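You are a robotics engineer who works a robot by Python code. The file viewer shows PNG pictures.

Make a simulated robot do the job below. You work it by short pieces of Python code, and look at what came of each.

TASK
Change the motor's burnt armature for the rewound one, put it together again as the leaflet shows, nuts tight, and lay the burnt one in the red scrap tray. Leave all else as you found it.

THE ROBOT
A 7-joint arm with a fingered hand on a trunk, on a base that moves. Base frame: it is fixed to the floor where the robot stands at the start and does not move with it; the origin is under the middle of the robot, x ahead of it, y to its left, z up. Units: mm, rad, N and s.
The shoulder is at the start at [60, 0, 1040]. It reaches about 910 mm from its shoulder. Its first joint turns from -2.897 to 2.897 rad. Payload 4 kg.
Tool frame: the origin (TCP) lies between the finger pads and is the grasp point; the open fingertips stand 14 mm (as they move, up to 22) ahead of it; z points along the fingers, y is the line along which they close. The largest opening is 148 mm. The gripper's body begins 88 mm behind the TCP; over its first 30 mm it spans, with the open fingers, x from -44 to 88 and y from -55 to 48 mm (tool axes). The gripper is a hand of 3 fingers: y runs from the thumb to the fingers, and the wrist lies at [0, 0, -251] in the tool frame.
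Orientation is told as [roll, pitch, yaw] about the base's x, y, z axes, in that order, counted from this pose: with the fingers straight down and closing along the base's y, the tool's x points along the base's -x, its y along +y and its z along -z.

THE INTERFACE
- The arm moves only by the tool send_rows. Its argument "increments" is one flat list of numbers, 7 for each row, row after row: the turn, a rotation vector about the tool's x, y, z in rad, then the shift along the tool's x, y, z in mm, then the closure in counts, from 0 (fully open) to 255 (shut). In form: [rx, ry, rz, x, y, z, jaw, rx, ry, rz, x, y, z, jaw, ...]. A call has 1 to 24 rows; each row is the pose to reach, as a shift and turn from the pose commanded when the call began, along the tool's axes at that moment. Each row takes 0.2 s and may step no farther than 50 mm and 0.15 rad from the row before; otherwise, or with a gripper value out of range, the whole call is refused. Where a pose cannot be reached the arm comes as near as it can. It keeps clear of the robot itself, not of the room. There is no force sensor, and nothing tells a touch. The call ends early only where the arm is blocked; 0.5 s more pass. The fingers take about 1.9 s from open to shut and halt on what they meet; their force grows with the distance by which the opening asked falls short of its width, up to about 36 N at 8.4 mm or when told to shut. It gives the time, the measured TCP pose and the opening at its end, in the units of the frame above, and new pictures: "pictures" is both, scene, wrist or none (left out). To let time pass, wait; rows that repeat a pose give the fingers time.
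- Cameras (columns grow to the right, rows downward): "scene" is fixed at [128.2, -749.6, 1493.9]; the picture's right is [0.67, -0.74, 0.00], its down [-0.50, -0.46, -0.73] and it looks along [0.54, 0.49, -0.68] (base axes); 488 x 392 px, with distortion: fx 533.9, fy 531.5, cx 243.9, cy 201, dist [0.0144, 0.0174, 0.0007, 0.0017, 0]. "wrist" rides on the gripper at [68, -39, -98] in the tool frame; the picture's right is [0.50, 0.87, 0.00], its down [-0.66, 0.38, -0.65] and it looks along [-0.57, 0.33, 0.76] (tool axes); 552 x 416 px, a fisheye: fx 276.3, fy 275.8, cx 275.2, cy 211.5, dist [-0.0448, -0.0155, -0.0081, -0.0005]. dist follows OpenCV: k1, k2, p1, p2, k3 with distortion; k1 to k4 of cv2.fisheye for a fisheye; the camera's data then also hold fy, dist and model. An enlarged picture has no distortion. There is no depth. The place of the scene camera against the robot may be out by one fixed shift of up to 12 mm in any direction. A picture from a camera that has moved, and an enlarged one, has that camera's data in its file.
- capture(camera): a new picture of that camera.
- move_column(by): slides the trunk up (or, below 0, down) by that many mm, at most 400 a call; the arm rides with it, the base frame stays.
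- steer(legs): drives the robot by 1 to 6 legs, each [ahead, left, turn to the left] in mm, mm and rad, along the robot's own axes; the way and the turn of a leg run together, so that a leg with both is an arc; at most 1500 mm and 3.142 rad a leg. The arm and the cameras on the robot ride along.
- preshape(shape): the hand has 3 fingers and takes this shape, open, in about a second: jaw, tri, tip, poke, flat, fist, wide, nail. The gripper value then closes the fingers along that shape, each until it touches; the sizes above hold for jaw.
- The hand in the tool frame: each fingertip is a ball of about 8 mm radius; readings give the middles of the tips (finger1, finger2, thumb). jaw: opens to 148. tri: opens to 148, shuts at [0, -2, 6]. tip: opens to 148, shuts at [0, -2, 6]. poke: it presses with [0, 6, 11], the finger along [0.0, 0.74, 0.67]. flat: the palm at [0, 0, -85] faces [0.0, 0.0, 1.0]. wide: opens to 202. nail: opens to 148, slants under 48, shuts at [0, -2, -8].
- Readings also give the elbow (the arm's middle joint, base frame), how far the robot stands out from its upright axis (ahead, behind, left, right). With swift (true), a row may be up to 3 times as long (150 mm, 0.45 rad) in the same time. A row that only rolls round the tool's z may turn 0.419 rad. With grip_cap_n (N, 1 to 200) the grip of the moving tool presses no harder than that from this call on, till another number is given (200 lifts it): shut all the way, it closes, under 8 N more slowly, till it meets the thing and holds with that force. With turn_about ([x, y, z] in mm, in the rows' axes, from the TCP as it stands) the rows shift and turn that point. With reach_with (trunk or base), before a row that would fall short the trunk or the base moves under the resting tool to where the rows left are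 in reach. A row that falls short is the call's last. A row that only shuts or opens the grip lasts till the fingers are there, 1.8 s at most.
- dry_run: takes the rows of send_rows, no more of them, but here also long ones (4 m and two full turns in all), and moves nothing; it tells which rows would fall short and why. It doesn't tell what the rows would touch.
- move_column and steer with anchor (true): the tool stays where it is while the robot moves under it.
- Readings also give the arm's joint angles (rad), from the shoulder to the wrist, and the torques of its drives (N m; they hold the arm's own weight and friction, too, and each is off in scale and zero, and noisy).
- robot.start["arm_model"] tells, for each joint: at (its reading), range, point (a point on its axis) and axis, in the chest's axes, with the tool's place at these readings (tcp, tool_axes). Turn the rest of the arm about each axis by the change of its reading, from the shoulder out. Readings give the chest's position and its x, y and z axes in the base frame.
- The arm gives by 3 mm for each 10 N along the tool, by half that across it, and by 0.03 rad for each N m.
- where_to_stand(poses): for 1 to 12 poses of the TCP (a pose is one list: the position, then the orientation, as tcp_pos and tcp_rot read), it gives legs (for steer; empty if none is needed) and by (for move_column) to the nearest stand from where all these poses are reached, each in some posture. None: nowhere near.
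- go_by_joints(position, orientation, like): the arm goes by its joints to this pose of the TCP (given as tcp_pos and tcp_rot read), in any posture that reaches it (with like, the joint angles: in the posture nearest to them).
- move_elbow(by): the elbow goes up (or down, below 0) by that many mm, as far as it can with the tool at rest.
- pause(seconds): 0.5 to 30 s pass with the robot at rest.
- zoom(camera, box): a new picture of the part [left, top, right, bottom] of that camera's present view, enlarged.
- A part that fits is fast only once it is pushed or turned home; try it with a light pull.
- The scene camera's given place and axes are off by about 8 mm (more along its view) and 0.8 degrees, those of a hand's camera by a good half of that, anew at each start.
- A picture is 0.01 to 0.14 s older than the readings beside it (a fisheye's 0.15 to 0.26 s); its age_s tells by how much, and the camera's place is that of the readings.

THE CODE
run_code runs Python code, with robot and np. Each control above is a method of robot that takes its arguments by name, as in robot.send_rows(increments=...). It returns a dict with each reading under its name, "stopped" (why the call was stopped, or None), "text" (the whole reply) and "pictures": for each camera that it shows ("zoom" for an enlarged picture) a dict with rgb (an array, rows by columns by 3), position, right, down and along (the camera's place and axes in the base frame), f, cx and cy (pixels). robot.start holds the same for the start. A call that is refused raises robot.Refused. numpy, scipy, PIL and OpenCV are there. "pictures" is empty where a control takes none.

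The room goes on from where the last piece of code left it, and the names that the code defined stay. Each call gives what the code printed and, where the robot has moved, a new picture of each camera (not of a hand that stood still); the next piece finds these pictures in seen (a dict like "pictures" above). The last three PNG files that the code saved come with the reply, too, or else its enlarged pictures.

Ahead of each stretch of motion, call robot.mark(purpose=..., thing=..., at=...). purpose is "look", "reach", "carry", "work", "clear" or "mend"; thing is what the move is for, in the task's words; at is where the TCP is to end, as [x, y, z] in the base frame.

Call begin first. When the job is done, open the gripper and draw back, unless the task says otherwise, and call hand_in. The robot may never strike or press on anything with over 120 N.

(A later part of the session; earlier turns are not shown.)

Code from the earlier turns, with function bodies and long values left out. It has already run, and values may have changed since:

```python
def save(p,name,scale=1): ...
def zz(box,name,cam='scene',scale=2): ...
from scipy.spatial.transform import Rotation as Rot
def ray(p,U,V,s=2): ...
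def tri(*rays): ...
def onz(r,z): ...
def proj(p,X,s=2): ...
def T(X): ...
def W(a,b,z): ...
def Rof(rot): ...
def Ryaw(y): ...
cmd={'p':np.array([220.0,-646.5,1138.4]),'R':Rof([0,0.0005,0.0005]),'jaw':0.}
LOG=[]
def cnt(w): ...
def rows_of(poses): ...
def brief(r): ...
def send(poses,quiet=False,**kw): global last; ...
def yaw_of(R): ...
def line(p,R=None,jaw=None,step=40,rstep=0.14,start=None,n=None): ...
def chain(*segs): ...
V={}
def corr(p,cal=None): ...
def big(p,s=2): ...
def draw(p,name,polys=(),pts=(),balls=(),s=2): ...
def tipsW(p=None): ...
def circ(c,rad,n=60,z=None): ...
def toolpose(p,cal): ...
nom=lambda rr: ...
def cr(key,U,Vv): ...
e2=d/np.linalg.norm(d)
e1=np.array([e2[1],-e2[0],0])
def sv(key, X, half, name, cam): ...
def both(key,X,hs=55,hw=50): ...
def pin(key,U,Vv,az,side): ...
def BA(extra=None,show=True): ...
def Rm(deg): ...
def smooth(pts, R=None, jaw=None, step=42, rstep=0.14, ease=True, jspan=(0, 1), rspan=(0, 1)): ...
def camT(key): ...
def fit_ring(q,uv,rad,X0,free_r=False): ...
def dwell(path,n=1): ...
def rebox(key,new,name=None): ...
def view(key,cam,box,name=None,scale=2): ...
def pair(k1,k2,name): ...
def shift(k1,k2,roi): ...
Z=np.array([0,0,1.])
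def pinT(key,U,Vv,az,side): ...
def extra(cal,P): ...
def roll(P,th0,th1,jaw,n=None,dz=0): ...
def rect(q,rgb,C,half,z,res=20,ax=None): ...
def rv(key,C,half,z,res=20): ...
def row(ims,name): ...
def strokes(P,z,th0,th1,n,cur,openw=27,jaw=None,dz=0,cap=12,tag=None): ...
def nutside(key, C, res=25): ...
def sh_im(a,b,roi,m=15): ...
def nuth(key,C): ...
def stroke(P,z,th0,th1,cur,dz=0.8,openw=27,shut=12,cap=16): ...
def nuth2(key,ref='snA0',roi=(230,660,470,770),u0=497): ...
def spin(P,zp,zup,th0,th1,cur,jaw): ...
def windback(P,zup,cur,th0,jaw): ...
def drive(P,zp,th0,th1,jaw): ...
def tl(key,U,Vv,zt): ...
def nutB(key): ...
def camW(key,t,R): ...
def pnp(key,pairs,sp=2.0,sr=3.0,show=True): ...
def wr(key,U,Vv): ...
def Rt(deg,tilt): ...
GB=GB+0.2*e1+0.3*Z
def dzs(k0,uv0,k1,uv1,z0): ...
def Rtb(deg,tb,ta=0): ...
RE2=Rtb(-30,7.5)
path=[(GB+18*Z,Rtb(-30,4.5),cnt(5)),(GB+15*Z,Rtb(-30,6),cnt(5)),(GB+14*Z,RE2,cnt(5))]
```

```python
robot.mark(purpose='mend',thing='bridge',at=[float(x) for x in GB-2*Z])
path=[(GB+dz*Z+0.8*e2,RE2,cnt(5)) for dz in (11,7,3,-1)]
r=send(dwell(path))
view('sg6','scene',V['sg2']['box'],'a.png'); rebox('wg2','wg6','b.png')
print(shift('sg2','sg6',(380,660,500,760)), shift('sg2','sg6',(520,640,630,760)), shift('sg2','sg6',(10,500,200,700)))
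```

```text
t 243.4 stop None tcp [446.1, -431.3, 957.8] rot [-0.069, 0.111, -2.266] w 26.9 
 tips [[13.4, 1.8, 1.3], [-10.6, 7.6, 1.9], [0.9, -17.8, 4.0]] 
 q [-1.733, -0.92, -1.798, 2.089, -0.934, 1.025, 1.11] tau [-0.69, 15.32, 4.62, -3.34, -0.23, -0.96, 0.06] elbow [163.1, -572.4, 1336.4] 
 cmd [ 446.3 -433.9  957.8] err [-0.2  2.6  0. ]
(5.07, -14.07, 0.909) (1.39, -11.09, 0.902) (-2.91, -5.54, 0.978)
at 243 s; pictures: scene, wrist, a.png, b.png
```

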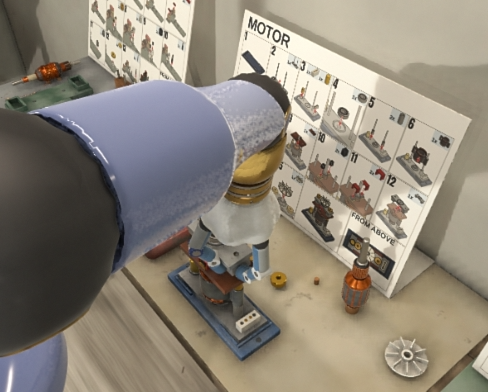

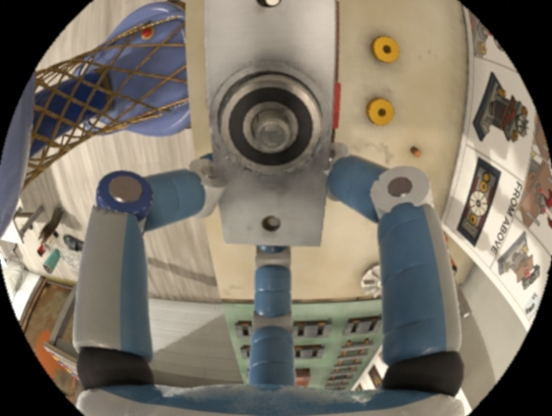

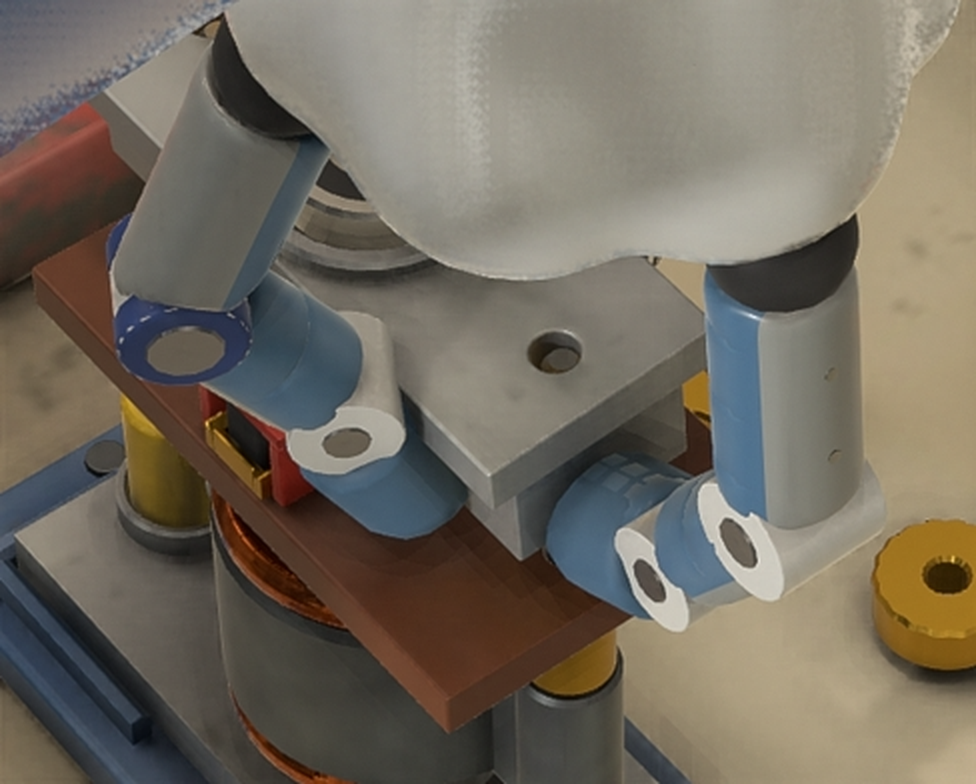

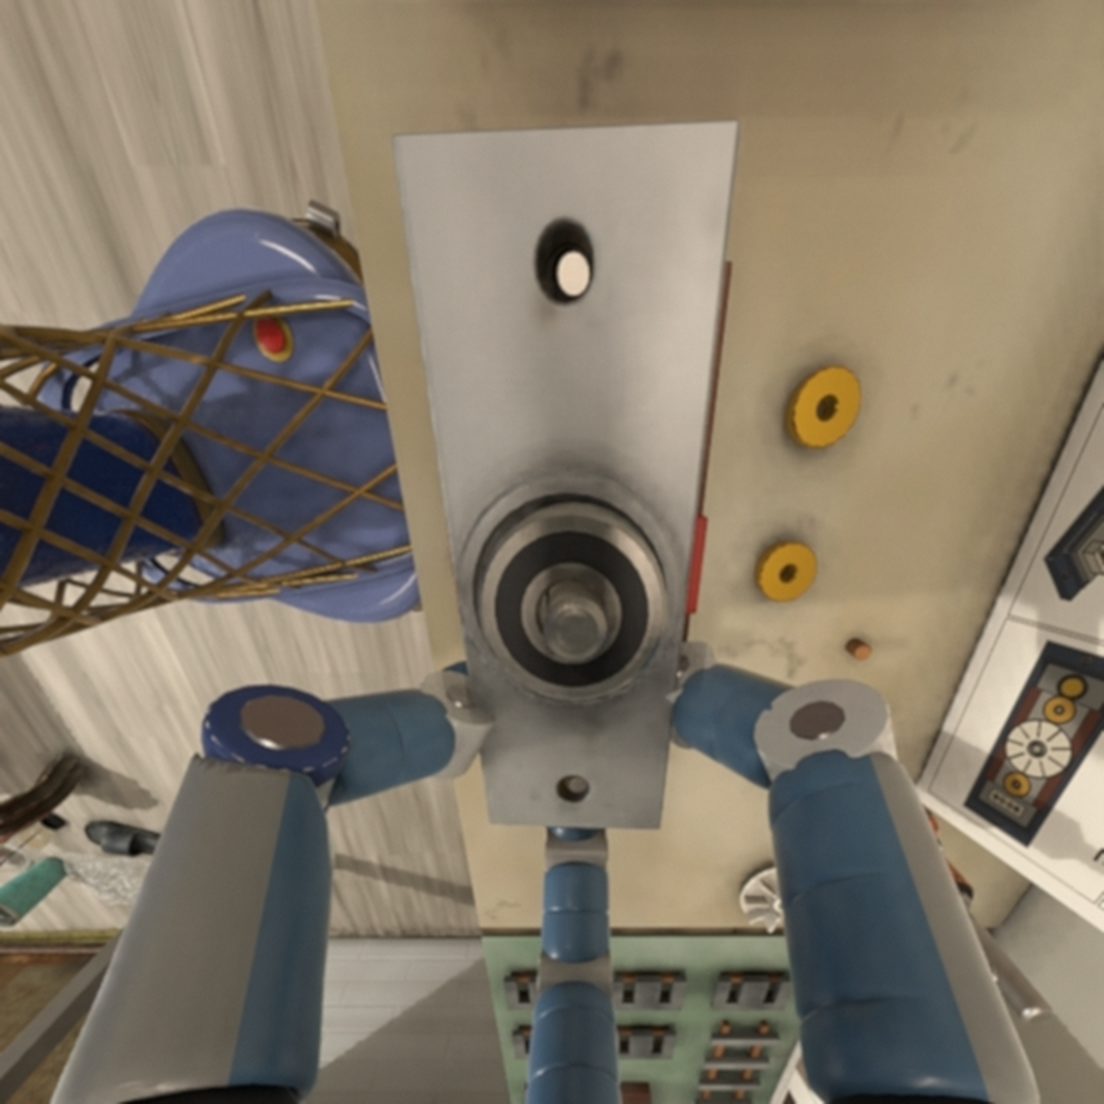

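```python
p=cmd['p']
path=[(p,RE2,cnt(w)) for w in (14,22,30,38,46,56)]
r=send(dwell(path),grip_cap_n=4)
view('sg7','scene',V['sg2']['box'],'a.png'); rebox('wg2','wg7','b.png'); rebox('z2','z4','c.png')
print(shift('sg2','sg7',(380,660,500,760)), shift('sg2','sg7',(520,640,630,760)), shift('sg2','sg7',(10,500,200,700)))
```

```text
t 246.4 stop None tcp [446.9, -432.8, 956.1] rot [-0.069, 0.113, -2.266] w 56.4 
 tips [[31.0, 17.6, 5.8], [-31.5, 17.5, 5.2], [-0.4, -36.3, 5.8]] 
 q [-1.733, -0.922, -1.799, 2.091, -0.935, 1.021, 1.11] tau [-0.45, 15.83, 4.27, -2.33, 0.01, -0.05, 0.03] elbow [163.1, -572.4, 1336.4] 
 cmd [ 446.3 -433.9  957.8] err [ 0.6  1.1 -1.7]
(-1.27, -8.84, 0.915) (-3.22, -6.64, 0.928) (-2.96, -3.46, 0.983)
at 246 s; pictures: scene, wrist, a.png, b.png, c.png
```

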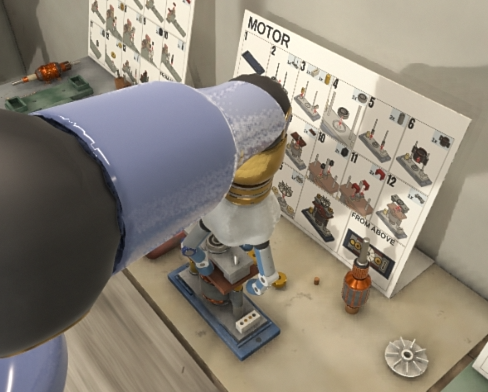

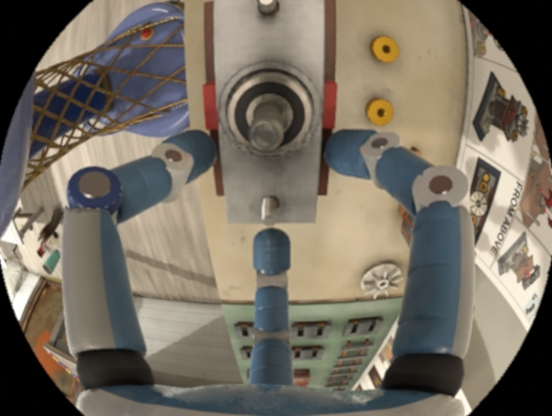

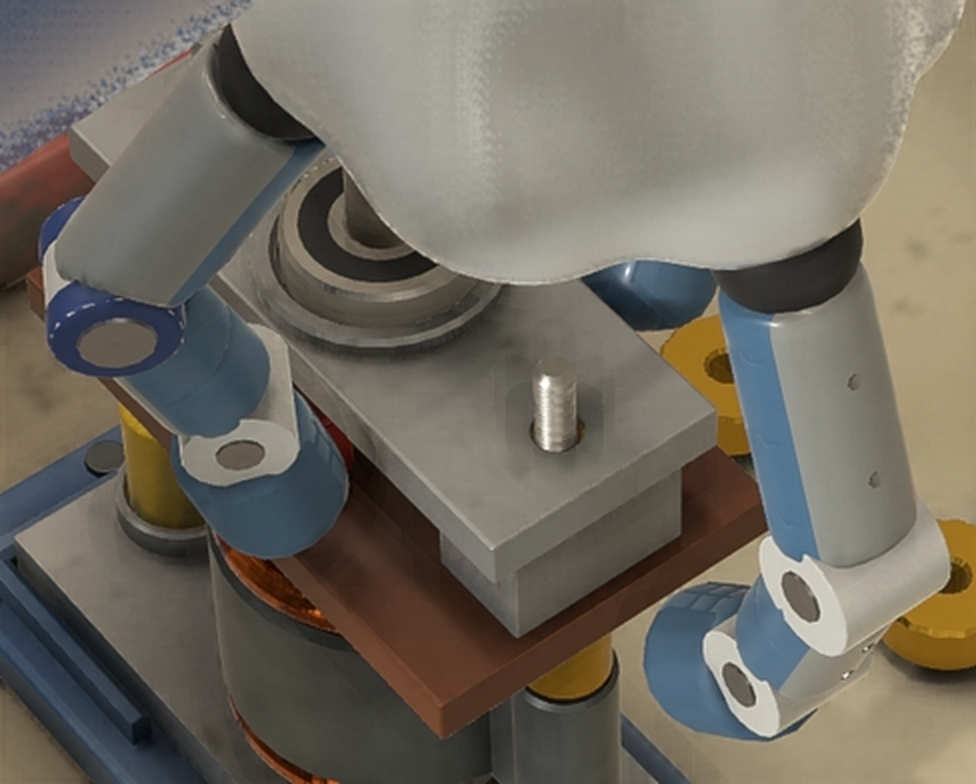

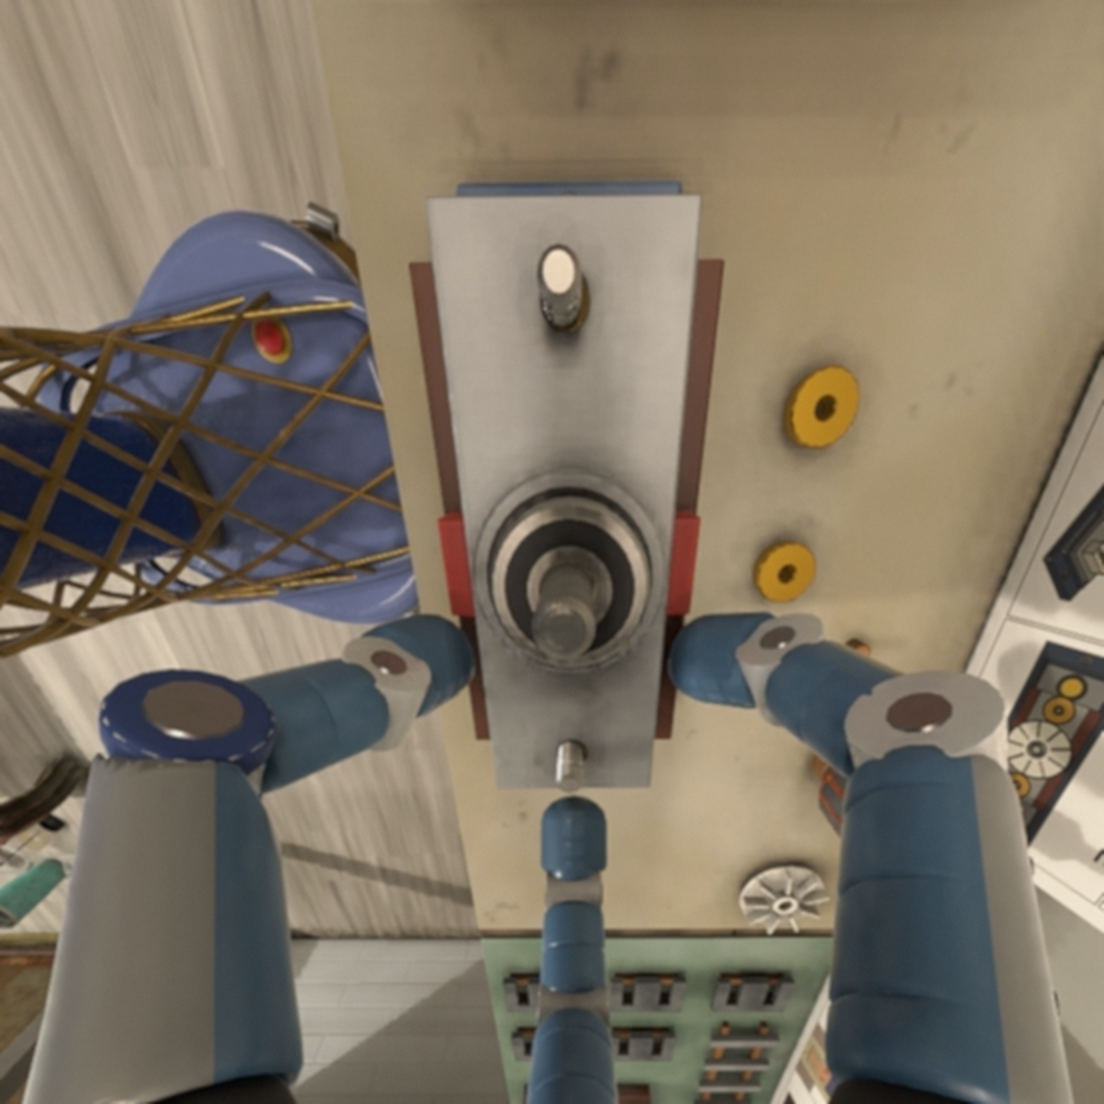

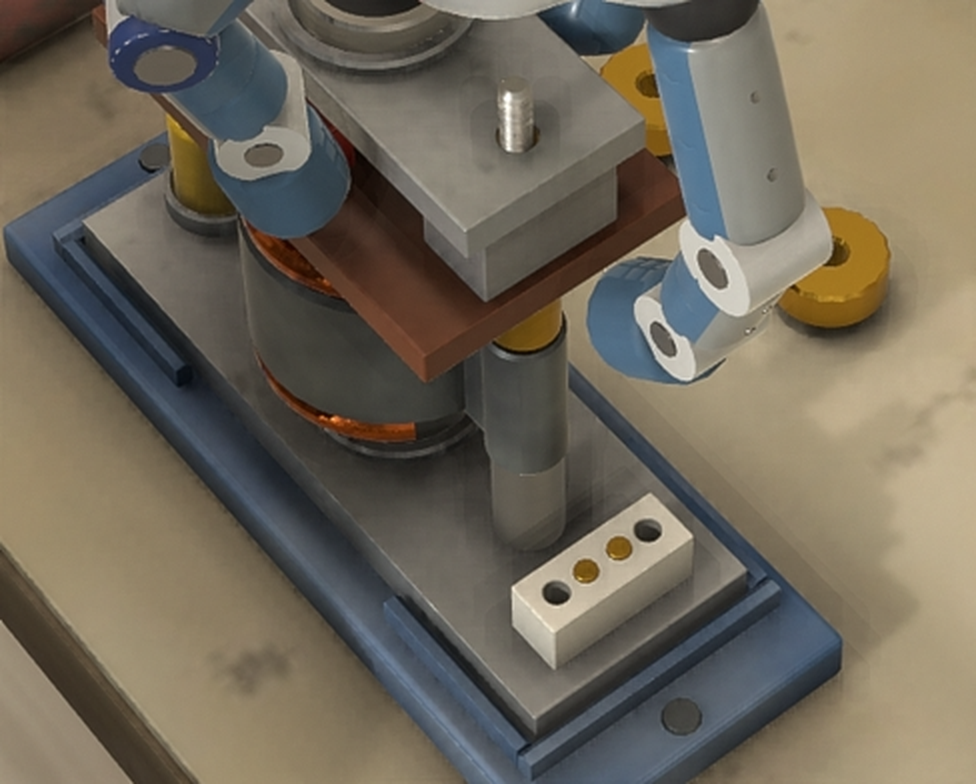

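```python
print(len(LOG))
for i,(p,R,j,r) in enumerate(LOG):
    tp=np.array(r['fingertips']); rr=np.linalg.norm(tp[:,:2],axis=1)
    wc=148*(1-j/255)
    print(i,'t',r['clock'],'cmd',np.round(T(p),1),'dz %.1f'%(r['tcp_pos'][2]-p[2]),'wc %.0f w %.1f'%(wc,r['grip_width']),'r',np.round(rr,1),'z',tp[:,2],'tau2',r['joint torques'][1])
```

```text
.0 r [16.6 17.3 16.7] z [7.  5.6 5.8] tau2 14.8
31 t 57.6 cmd [ -0.6 -40.7 978. ] dz 0.7 wc 12 w 19.3 r [17.2 17.3 16.8] z [6.1 5.6 5.4] tau2 15.81
32 t 61.3 cmd [ -0.6 -40.7 978. ] dz 0.8 wc 12 w 19.7 r [17.2 16.5 17. ] z [5.2 5.5 5.9] tau2 14.8
33 t 64.8 cmd [ -0.6 -40.7 978. ] dz 0.1 wc 12 w 20.0 r [15.5 18.1 17. ] z [5.3 5.  5.9] tau2 16.35
34 t 68.0 cmd [ -0.6 -40.7 978. ] dz -0.2 wc 12 w 22.2 r [17.4 16.8 17. ] z [5.2 4.5 5.4] tau2 14.16
35 t 70.9 cmd [ -0.6 -40.7 978. ] dz 0.7 wc 12 w 23.4 r [15.5 16.5 18.1] z [5.1 5.7 5.4] tau2 15.13
36 t 73.4 cmd [ -0.6 -40.7 978. ] dz 0.7 wc 12 w 24.1 r [16.4 16.6 18.1] z [5.3 5.3 5.4] tau2 14.97
37 t 75.9 cmd [ -0.6 -40.7 978.6] dz 1.9 wc 11 w 23.8 r [16.4 17.7 17. ] z [5.3 4.8 4.5] tau2 14.27
38 t 78.9 cmd [ -0.6 -40.7 978.6] dz 0.5 wc 11 w 22.6 r [18.1 16.2 17. ] z [3.4 5.4 4.5] tau2 15.86
39 t 82.3 cmd [ -0.6 -40.7 978.5] dz 0.5 wc 11 w 20.8 r [17.6 17.3 17.9] z [5.6 4.1 5.6] tau2 14.7
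40 t 85.6 cmd [ -0.6 -40.7 978.8] dz -0.0 wc 11 w 19.3 r [17.  17.3 16.7] z [5.3 6.4 6.1] tau2 14.56
41 t 89.3 cmd [ -0.6 -40.7 978.9] dz -0.2 wc 11 w 20.4 r [17.1 17.4 18.3] z [6.3 5.1 6. ] tau2 14.44
42 t 92.6 cmd [ -0.6 -40.7 979.1] dz 0.2 wc 11 w 19.6 r [17.1 17.2 18.3] z [5.5 5.2 6. ] tau2 14.35
43 t 96.5 cmd [ -0.6 -40.7 979.3] dz -0.4 wc 11 w 21.0 r [17.5 16.8 18.3] z [5.3 5.  6. ] tau2 15.18
44 t 100.0 cmd [ -0.6 -40.7 979.4] dz -0.4 wc 11 w 20.4 r [17.3 17.7 18.3] z [5.  5.3 6. ] tau2 13.91
45 t 103.9 cmd [ -0.6 -40.7 979.2] dz -0.4 wc 11 w 22.2 r [18.1 16.9 17.1] z [5.4 4.9 5.7] tau2 14.4
46 t 107.8 cmd [ -0.6 -40.7 979.2] dz 0.6 wc 11 w 21.1 r [16.6 17.9 18.2] z [6.2 5.  6.4] tau2 15.27
47 t 111.5 cmd [ -0.6 -40.7 979.4] dz 0.7 wc 11 w 20.6 r [18.1 17.  18.2] z [5.6 5.2 6.4] tau2 14.2
48 t 115.0 cmd [ -0.6 -40.7 979.5] dz 0.4 wc 11 w 20.7 r [16.5 18.  18. ] z [5.2 6.  5.1] tau2 14.96
49 t 118.4 cmd [ -0.6 -40.7 979.8] dz 0.8 wc 11 w 20.6 r [17.1 18.3 17.5] z [5.9 4.7 6.1] tau2 15.57
50 t 121.7 cmd [ -0.6 -40.7 979.8] dz -0.0 wc 11 w 20.9 r [15.8 18.4 17.2] z [4.7 5.2 4.5] tau2 15.28
51 t 125.5 cmd [ -0.6 -40.7 979.9] dz 0.1 wc 11 w 20.1 r [17.2 17.  18.2] z [5.7 5.1 5.3] tau2 14.48
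52 t 129.0 cmd [ -0.6 -40.7 980. ] dz -0.2 wc 11 w 19.2 r [17.1 16.9 16.9] z [4.5 6.2 6.2] tau2 14.98
53 t 131.7 cmd [ -0.6 -40.7 987.5] dz 3.2 wc 8 w 9.5 r [6.8 6.7 8.7] z [2.7 2.6 2.6] tau2 12.48
54 t 132.8 cmd [ -0.6 -40.7 987.5] dz 4.5 wc 8 w 7.1 r [10.7 11.4  9.7] z [4.5 4.9 4.9] tau2 10.54
55 t 133.7 cmd [ -0.6 -40.7 987.5] dz 5.3 wc 8 w 8.5 r [12.6 11.7 13.4] z [5.9 6.3 6.2] tau2 10.7
56 t 134.8 cmd [ -0.6 -40.7 988. ] dz 4.2 wc 8 w 8.4 r [13.4 15.1 11.5] z [6.1 6.9 5.6] tau2 11.14
57 t 136.1 cmd [ -0.6 -40.7 988. ] dz 4.3 wc 8 w 8.3 r [12.5 12.4 11.5] z [5.9 6.9 5.6] tau2 14.43
58 t 139.1 cmd [ -0.6 -40.7 988.5] dz 3.9 wc 8 w 9.0 r [12.4 11.9 11.5] z [4.9 5.4 5.6] tau2 12.05
59 t 141.7 cmd [ -0.6 -40.7 988.5] dz 4.2 wc 8 w 7.7 r [11.1 11.8 11.5] z [5.5 5.5 5.6] tau2 15.08
60 t 144.7 cmd [ -0.6 -40.7 996. ] dz 1.6 wc 10 w 9.7 r [14.3 13.7 12.6] z [5.8 5.9 5.6] tau2 12.92
61 t 147.6 cmd [ -0.6 -40.7 988.3] dz 4.5 wc 10 w 10.4 r [13.6 13.7 12.6] z [6.2 5.9 5.6] tau2 15.25
62 t 150.4 cmd [ -0.6 -40.7 996. ] dz 1.6 wc 10 w 9.5 r [12.7 13.7 12.6] z [5.9 5.9 5.6] tau2 14.09
63 t 152.6 cmd [ -0.1 -40.7 977.5] dz 1.6 wc 0 w 19.6 r [17.4 18.2 17.5] z [5.  5.6 6.2] tau2 14.52
64 t 154.0 cmd [  -0.1  -40.7 1000. ] dz -0.3 wc 0 w 19.2 r [18.2 18.2 17.5] z [5.3 5.6 6.2] tau2 12.91
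65 t 157.8 cmd [ 92.  -22.  843.5] dz 1.6 wc 0 w 19.3 r [18.2 18.2 17.5] z [5.3 5.6 6.2] tau2 22.56
66 t 158.3 cmd [ 92.  -22.  841.5] dz 0.6 wc 0 w 19.3 r [18.2 18.2 17.5] z [5.3 5.6 6.2] tau2 21.85
67 t 159.4 cmd [ 92.  -22.  841.5] dz 0.7 wc 32 w 31.1 r [24.4 23.7 23.8] z [5.5 6.6 5.6] tau2 21.91
68 t 162.0 cmd [ -0.5  41.  986. ] dz 0.8 wc 32 w 31.5 r [24.4 24.8 23.8] z [5.5 5.9 5.6] tau2 14.13
69 t 163.8 cmd [ -1.1  40.3 976.5] dz 0.8 wc 10 w 21.4 r [15.9 18.5 17.6] z [4.8 5.7 5.2] tau2 13.66
70 t 165.1 cmd [ -1.1  40.3 976.5] dz 1.7 wc 10 w 21.4 r [15.9 18.2 17.6] z [4.8 6.1 5.2] tau2 14.7
71 t 167.1 cmd [ -1.1  40.3 995. ] dz 0.7 wc 8 w 7.5 r [12.9 11.3 11.7] z [5.8 6.5 6.1] tau2 13.69
72 t 170.0 cmd [ -1.1  40.3 984.7] dz 3.8 wc 8 w 8.3 r [11.9 12.5 11.7] z [5.6 6.3 6.1] tau2 16.15
73 t 172.9 cmd [ -1.1  40.3 993. ] dz 2.2 wc 8 w 7.2 r [11.8 13.  11.7] z [6.1 6.1 6.1] tau2 12.86
74 t 173.5 cmd [ -0.8  40.3 993. ] dz 2.3 wc 12 w 9.9 r [13.6 13.8 13.9] z [6.2 6.9 6.1] tau2 13.08
75 t 176.4 cmd [ -0.8  40.3 983.3] dz 3.8 wc 12 w 10.0 r [14.7 13.8 13.9] z [6.2 6.9 6.1] tau2 15.93
76 t 179.4 cmd [ -0.8  40.3 993. ] dz 2.1 wc 12 w 10.1 r [13.3 13.8 12.6] z [6.3 6.9 5.9] tau2 12.56
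77 t 179.9 cmd [ -0.8  40.3 993. ] dz 1.9 wc 13 w 11.4 r [14.3 13.8 14.3] z [6.3 6.9 5.4] tau2 12.89
78 t 182.7 cmd [ -0.8  40.3 980.9] dz 4.6 wc 13 w 14.0 r [13.6 18.6 14.5] z [5.6 7.1 6.1] tau2 14.86
79 t 185.6 cmd [ -0.8  40.3 992.3] dz 1.5 wc 13 w 12.1 r [14.2 14.1 14.2] z [6.3 5.8 6.6] tau2 14.0
80 t 188.4 cmd [ -0.8  40.3 981.6] dz 5.4 wc 13 w 13.4 r [15.9 15.  14.2] z [5.5 5.7 6.6] tau2 13.55
81 t 191.3 cmd [ -0.8  40.3 993. ] dz 0.7 wc 13 w 12.3 r [14.9 14.4 14.7] z [6.3 5.5 6. ] tau2 13.84
82 t 194.1 cmd [ -0.8  40.3 982.2] dz 7.0 wc 13 w 12.3 r [14.9 17.4 14.1] z [6.2 7.3 6.4] tau2 14.84
83 t 197.1 cmd [ -0.8  40.3 993.6] dz 2.5 wc 13 w 12.8 r [14.5 13.4 14.6] z [5.6 5.6 5.1] tau2 12.76
84 t 200.0 cmd [ -0.8  40.3 983. ] dz 5.9 wc 13 w 12.9 r [14.8 13.4 14. ] z [6.5 5.6 6.1] tau2 13.52
85 t 202.7 cmd [ -0.8  40.3 994.4] dz 0.6 wc 13 w 12.7 r [14.  13.9 14.9] z [6.2 5.9 6.1] tau2 13.36
86 t 205.8 cmd [ -0.8  40.3 983.8] dz 5.4 wc 13 w 12.2 r [14.8 17.5 14.4] z [6.4 7.4 6.5] tau2 14.32
87 t 208.7 cmd [ -0.8  40.3 995. ] dz 0.3 wc 13 w 13.2 r [14.1 14.3 14.4] z [5.4 5.8 6.5] tau2 13.76
88 t 209.1 cmd [ -0.8  40.3 995. ] dz 0.3 wc 14 w 14.5 r [14.1 14.6 14.5] z [5.4 5.9 6.1] tau2 12.68
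89 t 211.9 cmd [ -0.8  40.3 983. ] dz 4.8 wc 14 w 16.2 r [16.2 15.6 14.5] z [6.4 4.9 6.1] tau2 14.66
90 t 214.8 cmd [ -0.8  40.3 995.2] dz 0.2 wc 14 w 14.4 r [14.7 14.9 14.5] z [5.1 6.1 6.1] tau2 12.86
91 t 217.0 cmd [ -0.8  40.3 976.7] dz 1.9 wc 0 w 20.0 r [19.2 19.  17.8] z [6.2 5.3 6.5] tau2 13.99
92 t 218.3 cmd [  -0.8   40.3 1000. ] dz 1.5 wc 0 w 19.6 r [19.2 19.  17.4] z [6.2 5.3 6.3] tau2 12.3
93 t 220.5 cmd [ 92.   38.  841.3] dz 2.2 wc 0 w 20.7 r [18.4 17.5 18. ] z [5.4 4.5 5.7] tau2 22.75
94 t 221.8 cmd [ 92.   38.  841.3] dz 2.4 wc 32 w 30.8 r [23.1 23.5 24.1] z [5.6 6.  6.1] tau2 21.79
95 t 224.5 cmd [  10.    4. 1025.] dz 1.1 wc 32 w 30.9 r [24.  23.5 24.1] z [5.4 6.  6.1] tau2 14.24
96 t 227.3 cmd [  0.8  -0.6 996. ] dz 3.0 wc 40 w 52.8 r [30.3 29.4 36.3] z [-7.4 -7.6 -2.7] tau2 14.92
97 t 230.5 cmd [ 11.  -1. 974.] dz 0.1 wc 66 w 66.4 r [39.5 39.7 43.9] z [6.4 5.8 5.1] tau2 16.49
98 t 231.5 cmd [ 11.   -1.  963.4] dz -1.4 wc 66 w 65.0 r [40.4 39.7 41.9] z [6.  5.9 5.5] tau2 16.42
99 t 232.6 cmd [ 11.   -1.  963.4] dz -1.3 wc 0 w 49.0 r [28.7 28.5 38.2] z [6.3 5.8 7.3] tau2 16.38
100 t 233.9 cmd [ 11.   -1.  971.4] dz 0.7 wc 0 w 41.2 r [23.  19.  39.8] z [5.2 8.  7.3] tau2 16.36
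101 t 234.9 cmd [ 11.   -1.  971.4] dz -1.0 wc 70 w 70.2 r [43.4 44.  43.2] z [6.1 6.1 6.3] tau2 16.22
102 t 236.7 cmd [  0.3 -41.  972.5] dz -0.8 wc 58 w 56.9 r [36.6 36.9 37.6] z [6.2 5.6 6. ] tau2 15.73
103 t 237.5 cmd [  0.5 -41.  958.8] dz 0.0 wc 52 w 51.0 r [34.7 33.3 34.6] z [5.9 5.9 4.9] tau2 15.61
104 t 238.4 cmd [  0.5 -41.  958.8] dz -0.7 wc 5 w 36.0 r [30.1 19.3 29.6] z [5.9 6.2 6.1] tau2 15.84
105 t 239.6 cmd [  0.5 -41.  964.8] dz -1.9 wc 5 w 33.0 r [29.2 17.5 26.1] z [5.9 3.9 6.4] tau2 15.75
106 t 241.2 cmd [  0.5 -41.  980.8] dz -4.8 wc 5 w 32.3 r [29.1 15.1 28.5] z [7.2 4.8 7.2] tau2 17.82
107 t 242.2 cmd [  0.5 -41.  972.8] dz -2.0 wc 5 w 32.3 r [28.6 14.2 27.1] z [6.7 3.9 7.2] tau2 15.28
108 t 243.4 cmd [  0.5 -40.2 957.8] dz 0.0 wc 5 w 26.9 r [13.5 13.  17.8] z [1.3 1.9 4. ] tau2 15.32
109 t 246.4 cmd [  0.5 -40.2 957.8] dz -1.7 wc 56 w 56.4 r [35.6 36.  36.3] z [5.8 5.2 5.8] tau2 15.83
at 246 s; pictures: none, as the robot has not moved
```

```python
RB=Rt(0,2.0)
GB=W(0.3+8.5,0.2,963.6)-np.array([0.2,1.6,-0.8])
robot.mark(purpose='mend',thing='bridge',at=[float(x) for x in GB])
p0=cmd['p']
path=line(p0+12*Z,Rtb(-30,4),cnt(60),n=1)
path+=[(W(0.5,-39,981),Rtb(-30,0),cnt(62))]
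send(path,quiet=True) if False else None
s0=path[-1]
keep=dict(cmd)
cmd['p'],cmd['R'],cmd['jaw']=s0
path+=smooth([GB+19*Z-6*e2,GB+9*Z],R=RB,jaw=cnt(68),step=14,rspan=(0,0.8),ease=False)
cmd.update(keep)
for p,R,j in path: print(np.round(T(p),1),round(j))
r=send(dwell(path),grip_cap_n=30)
both('h1',W(0,0,958),55,62)
```

```text
[  0.5 -40.2 969.8] 152
[  0.5 -39.  981. ] 148
[  2.7 -30.6 981.6] 146
[  4.9 -22.3 982.3] 144
[  7.1 -13.9 982.9] 142
[  8.8  -6.1 980.7] 140
[  8.9  -1.4 973.4] 138
t 248.4 stop None tcp [460.9, -394.2, 972.6] rot [-0.035, 0.005, -1.743] w 68.1 
 tips [[36.7, 20.2, 6.2], [-35.8, 21.1, 4.8], [-0.3, -42.3, 5.9]] 
 q [-1.906, -0.925, -1.745, 2.054, -1.004, 1.176, 0.806] tau [0.53, 15.47, 3.94, -2.12, -0.1, -0.04, 0.01] elbow [206.4, -555.9, 1338.4] 
 cmd [ 461.2 -397.1  973.4] err [-0.3  2.9 -0.8]
at 248 s; pictures: scene, wrist, a.png, b.png
```

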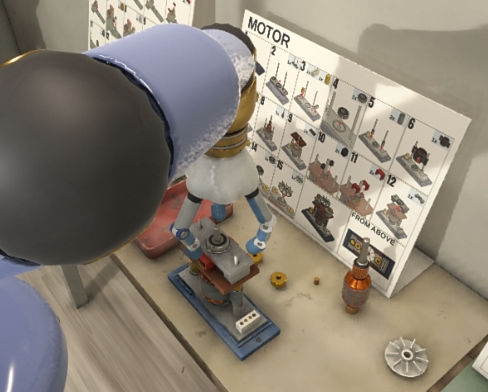

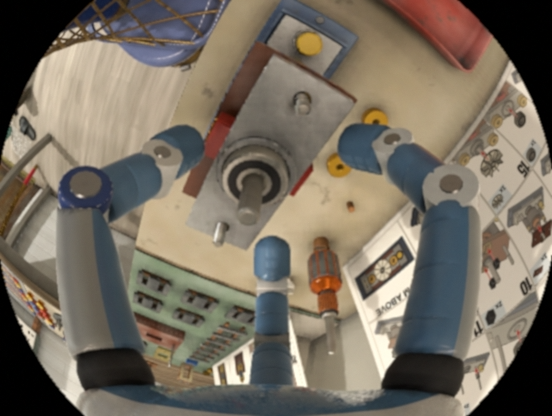

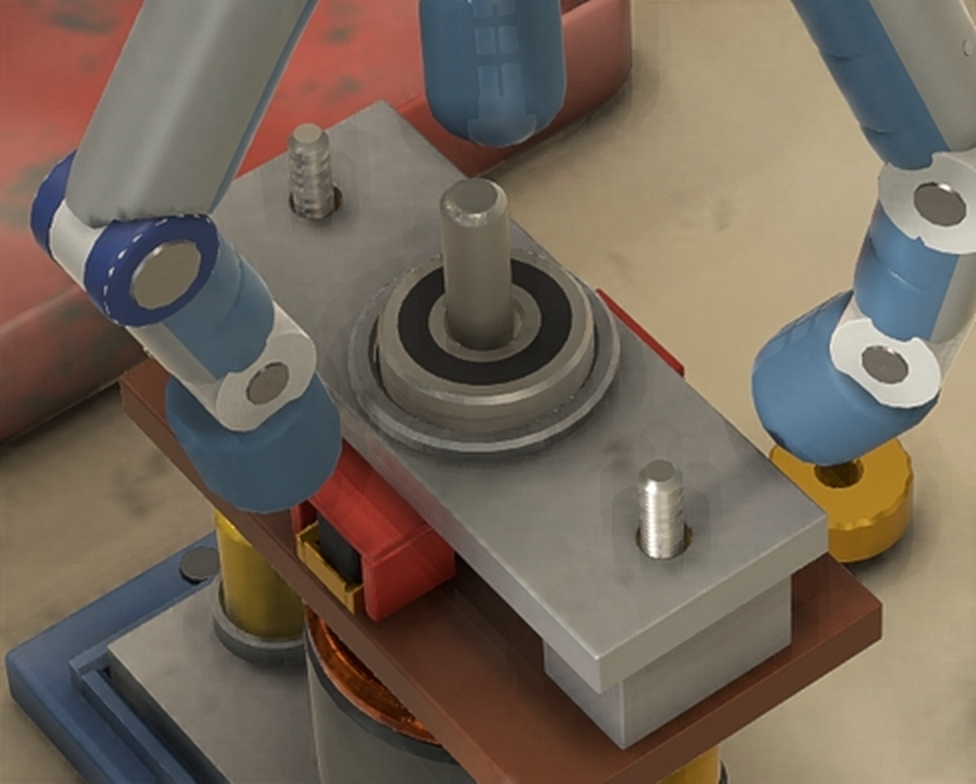

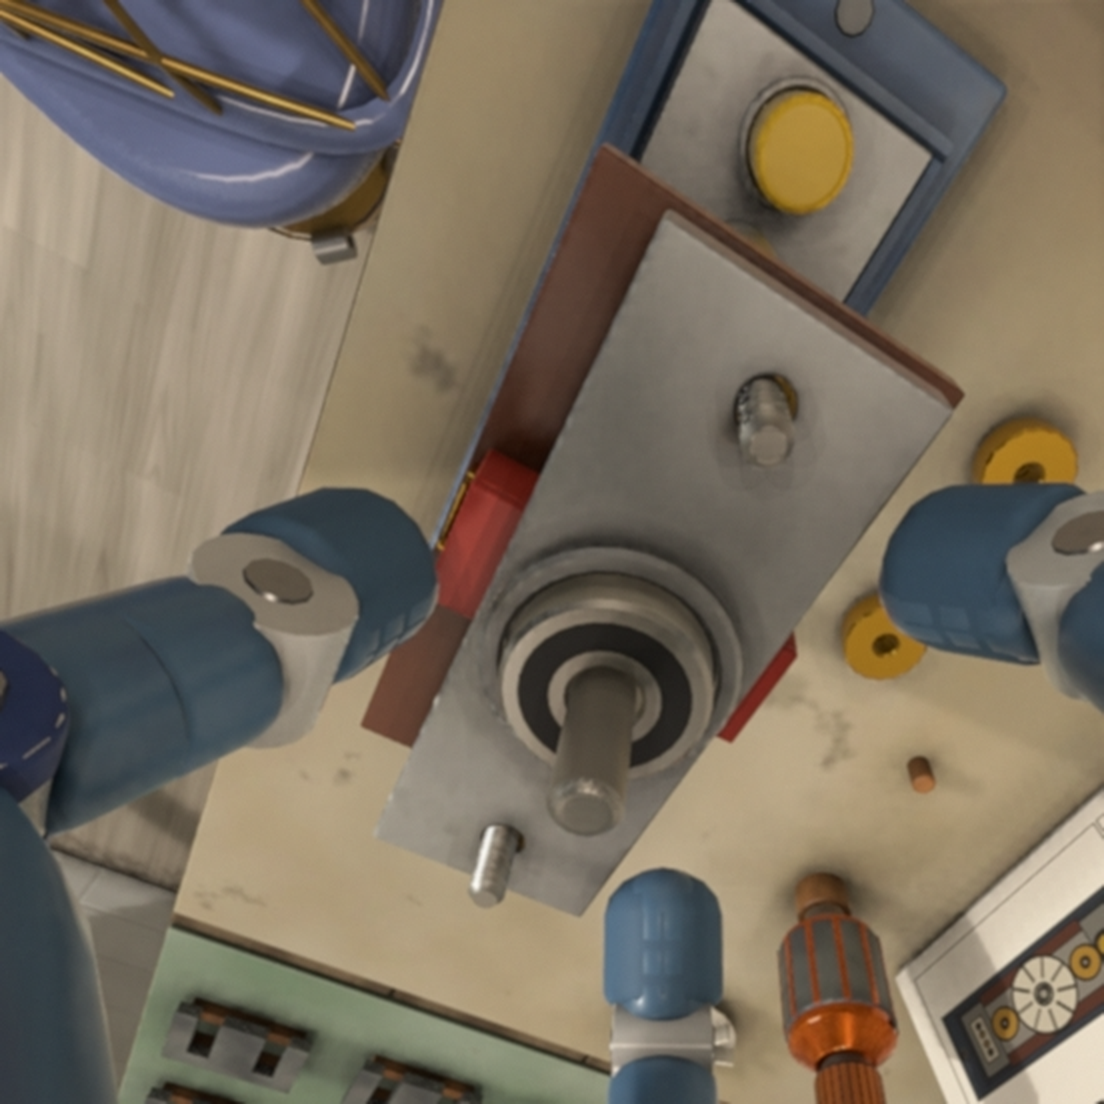

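```python
from scipy.optimize import least_squares
E=np.c_[e1,e2,Z]
def inhand(key,pairs,c0,sr=0.02,sp=30,show=True):
    # pose of a part (model points in its own a,b,z axes) relative to the commanded tool pose, in table axes
    p=V[key]; q=camT(key); X=np.array([a for a,b in pairs],float); U=np.array([b for a,b in pairs],float)
    Rc=p['cmdR']
    def f(x):
        Rw=E@Rot.from_rotvec(x[3:]).as_matrix()
        Xt=(Rc.T@((E@x[:3])[:,None]+Rw@X.T)).T
        return np.r_[(proj(q,Xt)-U).ravel()/1.5,(x[:3]-c0)/sp,x[3:]/sr]
    s=least_squares(f,np.r_[c0,0,0,0]); x=s.x
    if show: print(key,'part-TCP (a,b,z)',np.round(x[:3],2),'rot deg',np.round(np.degrees(x[3:]),2),'sd',np.round(np.sqrt(np.diag(np.linalg.inv(s.jac.T@s.jac)))*[1,1,1,57,57,57],2),'res',np.round(np.linalg.norm(s.fun[:-6].reshape(-1,2),axis=1)*1.5,1))
    return x
BC=lambda sa,sb:(19.5*sa,52.2*sb,0)
x=inhand('wh1',[(BC(-1,1),(668,209)),(BC(1,1),(953,407)),(BC(1,-1),(581,915)),(BC(-1,-1),(376,835))],np.array([-8.5,0,-10]),sr=0.01)
for uv in [(599,656),(826,514),(383,100)]: print(np.round(T(onz(cr('sh1',*uv),962.3)),1))
for uv in [(661,470),(309,134)]: print(np.round(T(onz(cr('sh1',*uv),976.7)),1))
```

```text
wh1 part-TCP (a,b,z) [ -8.   -0.1 -10.8] rot deg [ 0.1 -0.3  0.3] sd [0.1 0.1 0.4 0.3 0.5 0.1] res [2.9 3.6 2.2 0.3]
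[-18.3 -50.6 962.3]
[ 20.7 -50.4 962.3]
[ 20.5  53.  962.3]
[  0.6 -40.1 976.7]
[  0.4  41.7 976.7]
at 248 s; pictures: none, as the robot has not moved
```

```python
GB=cmd['p']+0.4*e1-9.5*Z
RB=Rt(0.3,2.0)
robot.mark(purpose='reach',thing='bridge',at=[float(x) for x in GB])
r=send([(GB+3*Z,RB,cnt(66)),(GB,RB,cnt(64)),(GB,RB,cnt(59)),(GB,RB,cnt(52)),(GB,RB,cnt(52))])
print(np.linalg.norm(np.array(r['fingertips'])[:,:2],axis=1))
rebox('sh1','sh2','a.png'); rebox('wh1','wh2','b.png')
print(shift('sh1','sh2',(620,450,700,520)),shift('sh1','sh2',(280,115,340,180)))
```

```text
t 250.5 stop None tcp [462.1, -396.5, 964.8] rot [-0.034, 0.005, -1.734] w 49.8 
 tips [[17.0, 15.3, 2.4], [-16.8, 15.9, 3.1], [-0.2, -35.6, 6.8]] 
 q [-1.915, -0.937, -1.766, 2.059, -1.023, 1.161, 0.805] tau [0.47, 16.59, 4.19, -2.13, 0.08, 0.16, 0.02] elbow [211.1, -554.8, 1332.2] 
 cmd [ 461.6 -397.2  963.9] err [0.5 0.7 0.9]
[22.9 23.1 35.6]
(0.01, -0.05, 0.979) (0.6, 0.31, 0.629)
at 251 s; pictures: scene, wrist, a.png, b.png
```

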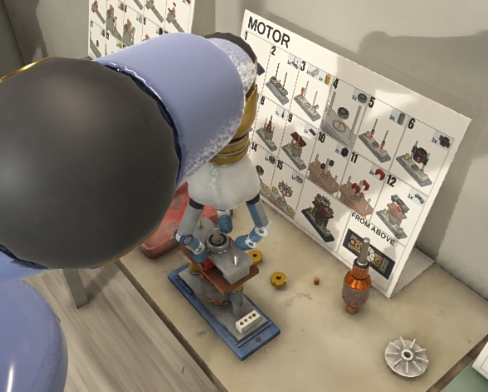

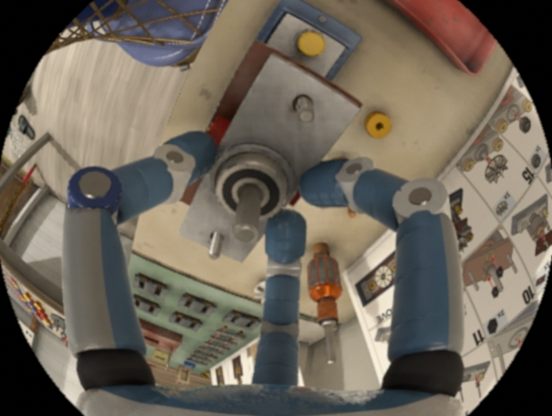

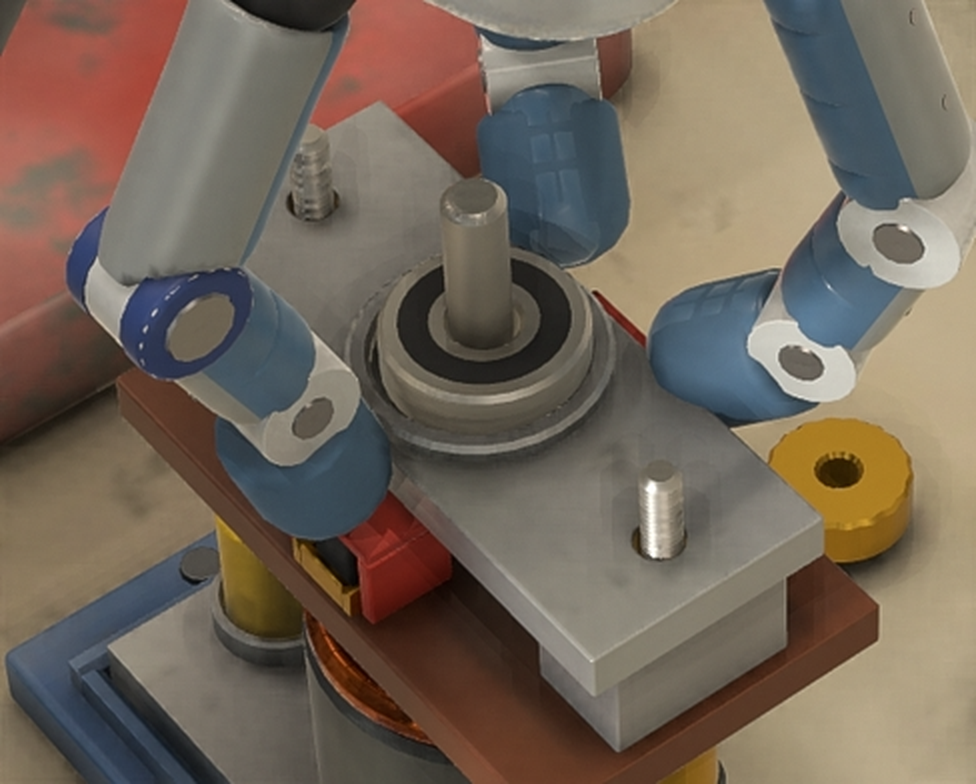

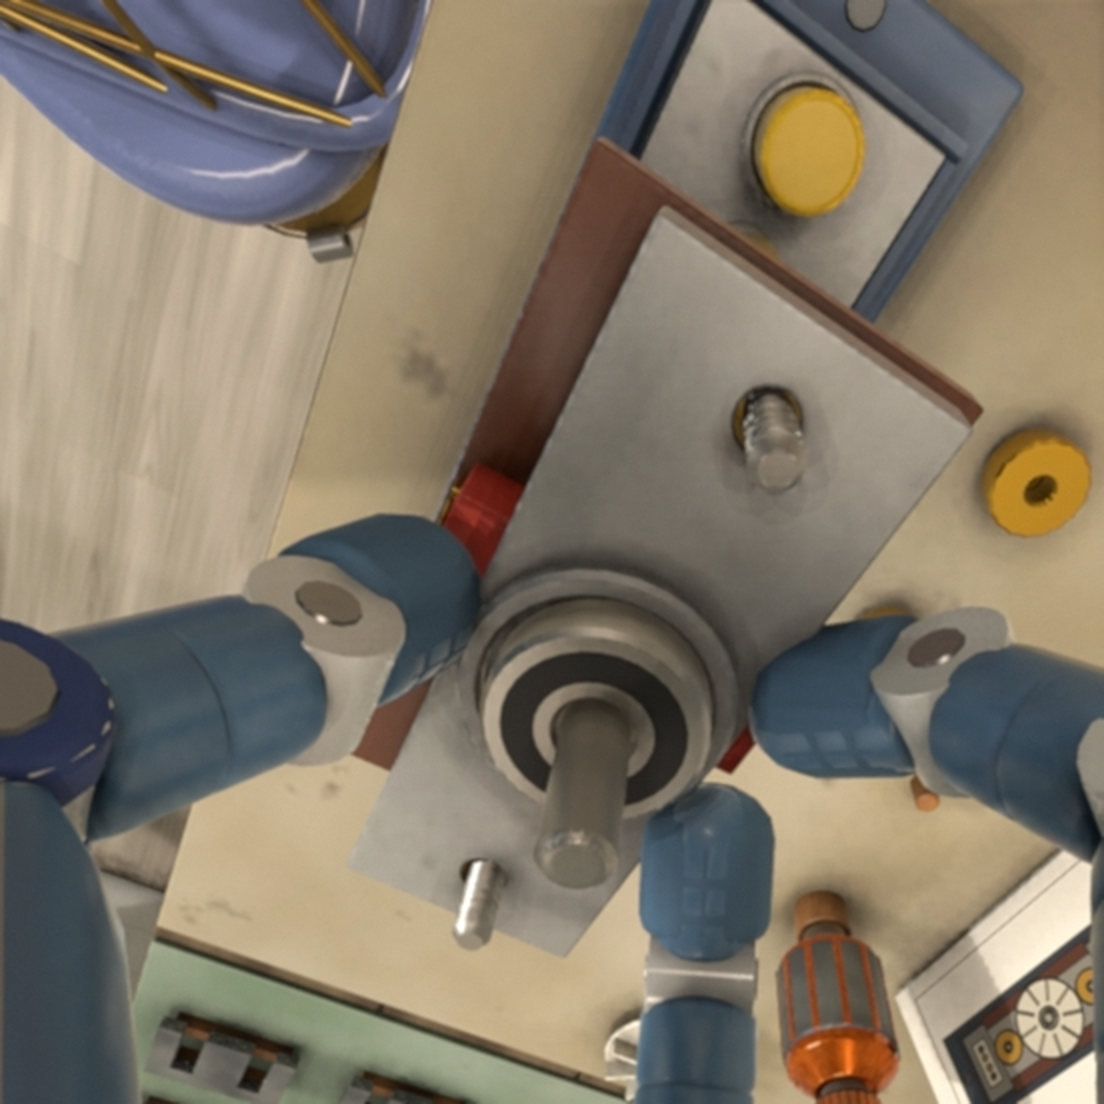

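```python
robot.mark(purpose='mend',thing='bridge',at=[float(x) for x in GB])
r=send([(GB,RB,cnt(64))],quiet=True,grip_cap_n=5)
RB=Rt(0.3,3.5); GB=GB-1.0*Z+0.2*e1
r=send([(GB,RB,cnt(64)),(GB,RB,cnt(64)),(GB,RB,cnt(40))],grip_cap_n=5)
print(np.linalg.norm(np.array(r['fingertips'])[:,:2],axis=1))
rebox('sh1','sh3','a.png'); rebox('wh1','wh3','b.png')
print(shift('sh1','sh3',(620,450,700,520)))
```

```text
t 253.0 stop None tcp [462.0, -397.1, 961.3] rot [-0.06, 0.002, -1.734] w 50.9 
 tips [[26.3, 15.6, 4.5], [-26.2, 16.6, 5.0], [0.2, -35.5, 6.6]] 
 q [-1.932, -0.946, -1.778, 2.037, -1.011, 1.185, 0.794] tau [0.26, 17.05, 4.31, -1.85, -0.01, 0.11, 0.05] elbow [212.7, -556.9, 1329.5] 
 cmd [ 461.8 -397.2  962.9] err [ 0.2  0.1 -1.6]
[30.6 31.  35.5]
(-0.02, -0.05, 0.992)
at 253 s; pictures: scene, wrist, a.png, b.png
```

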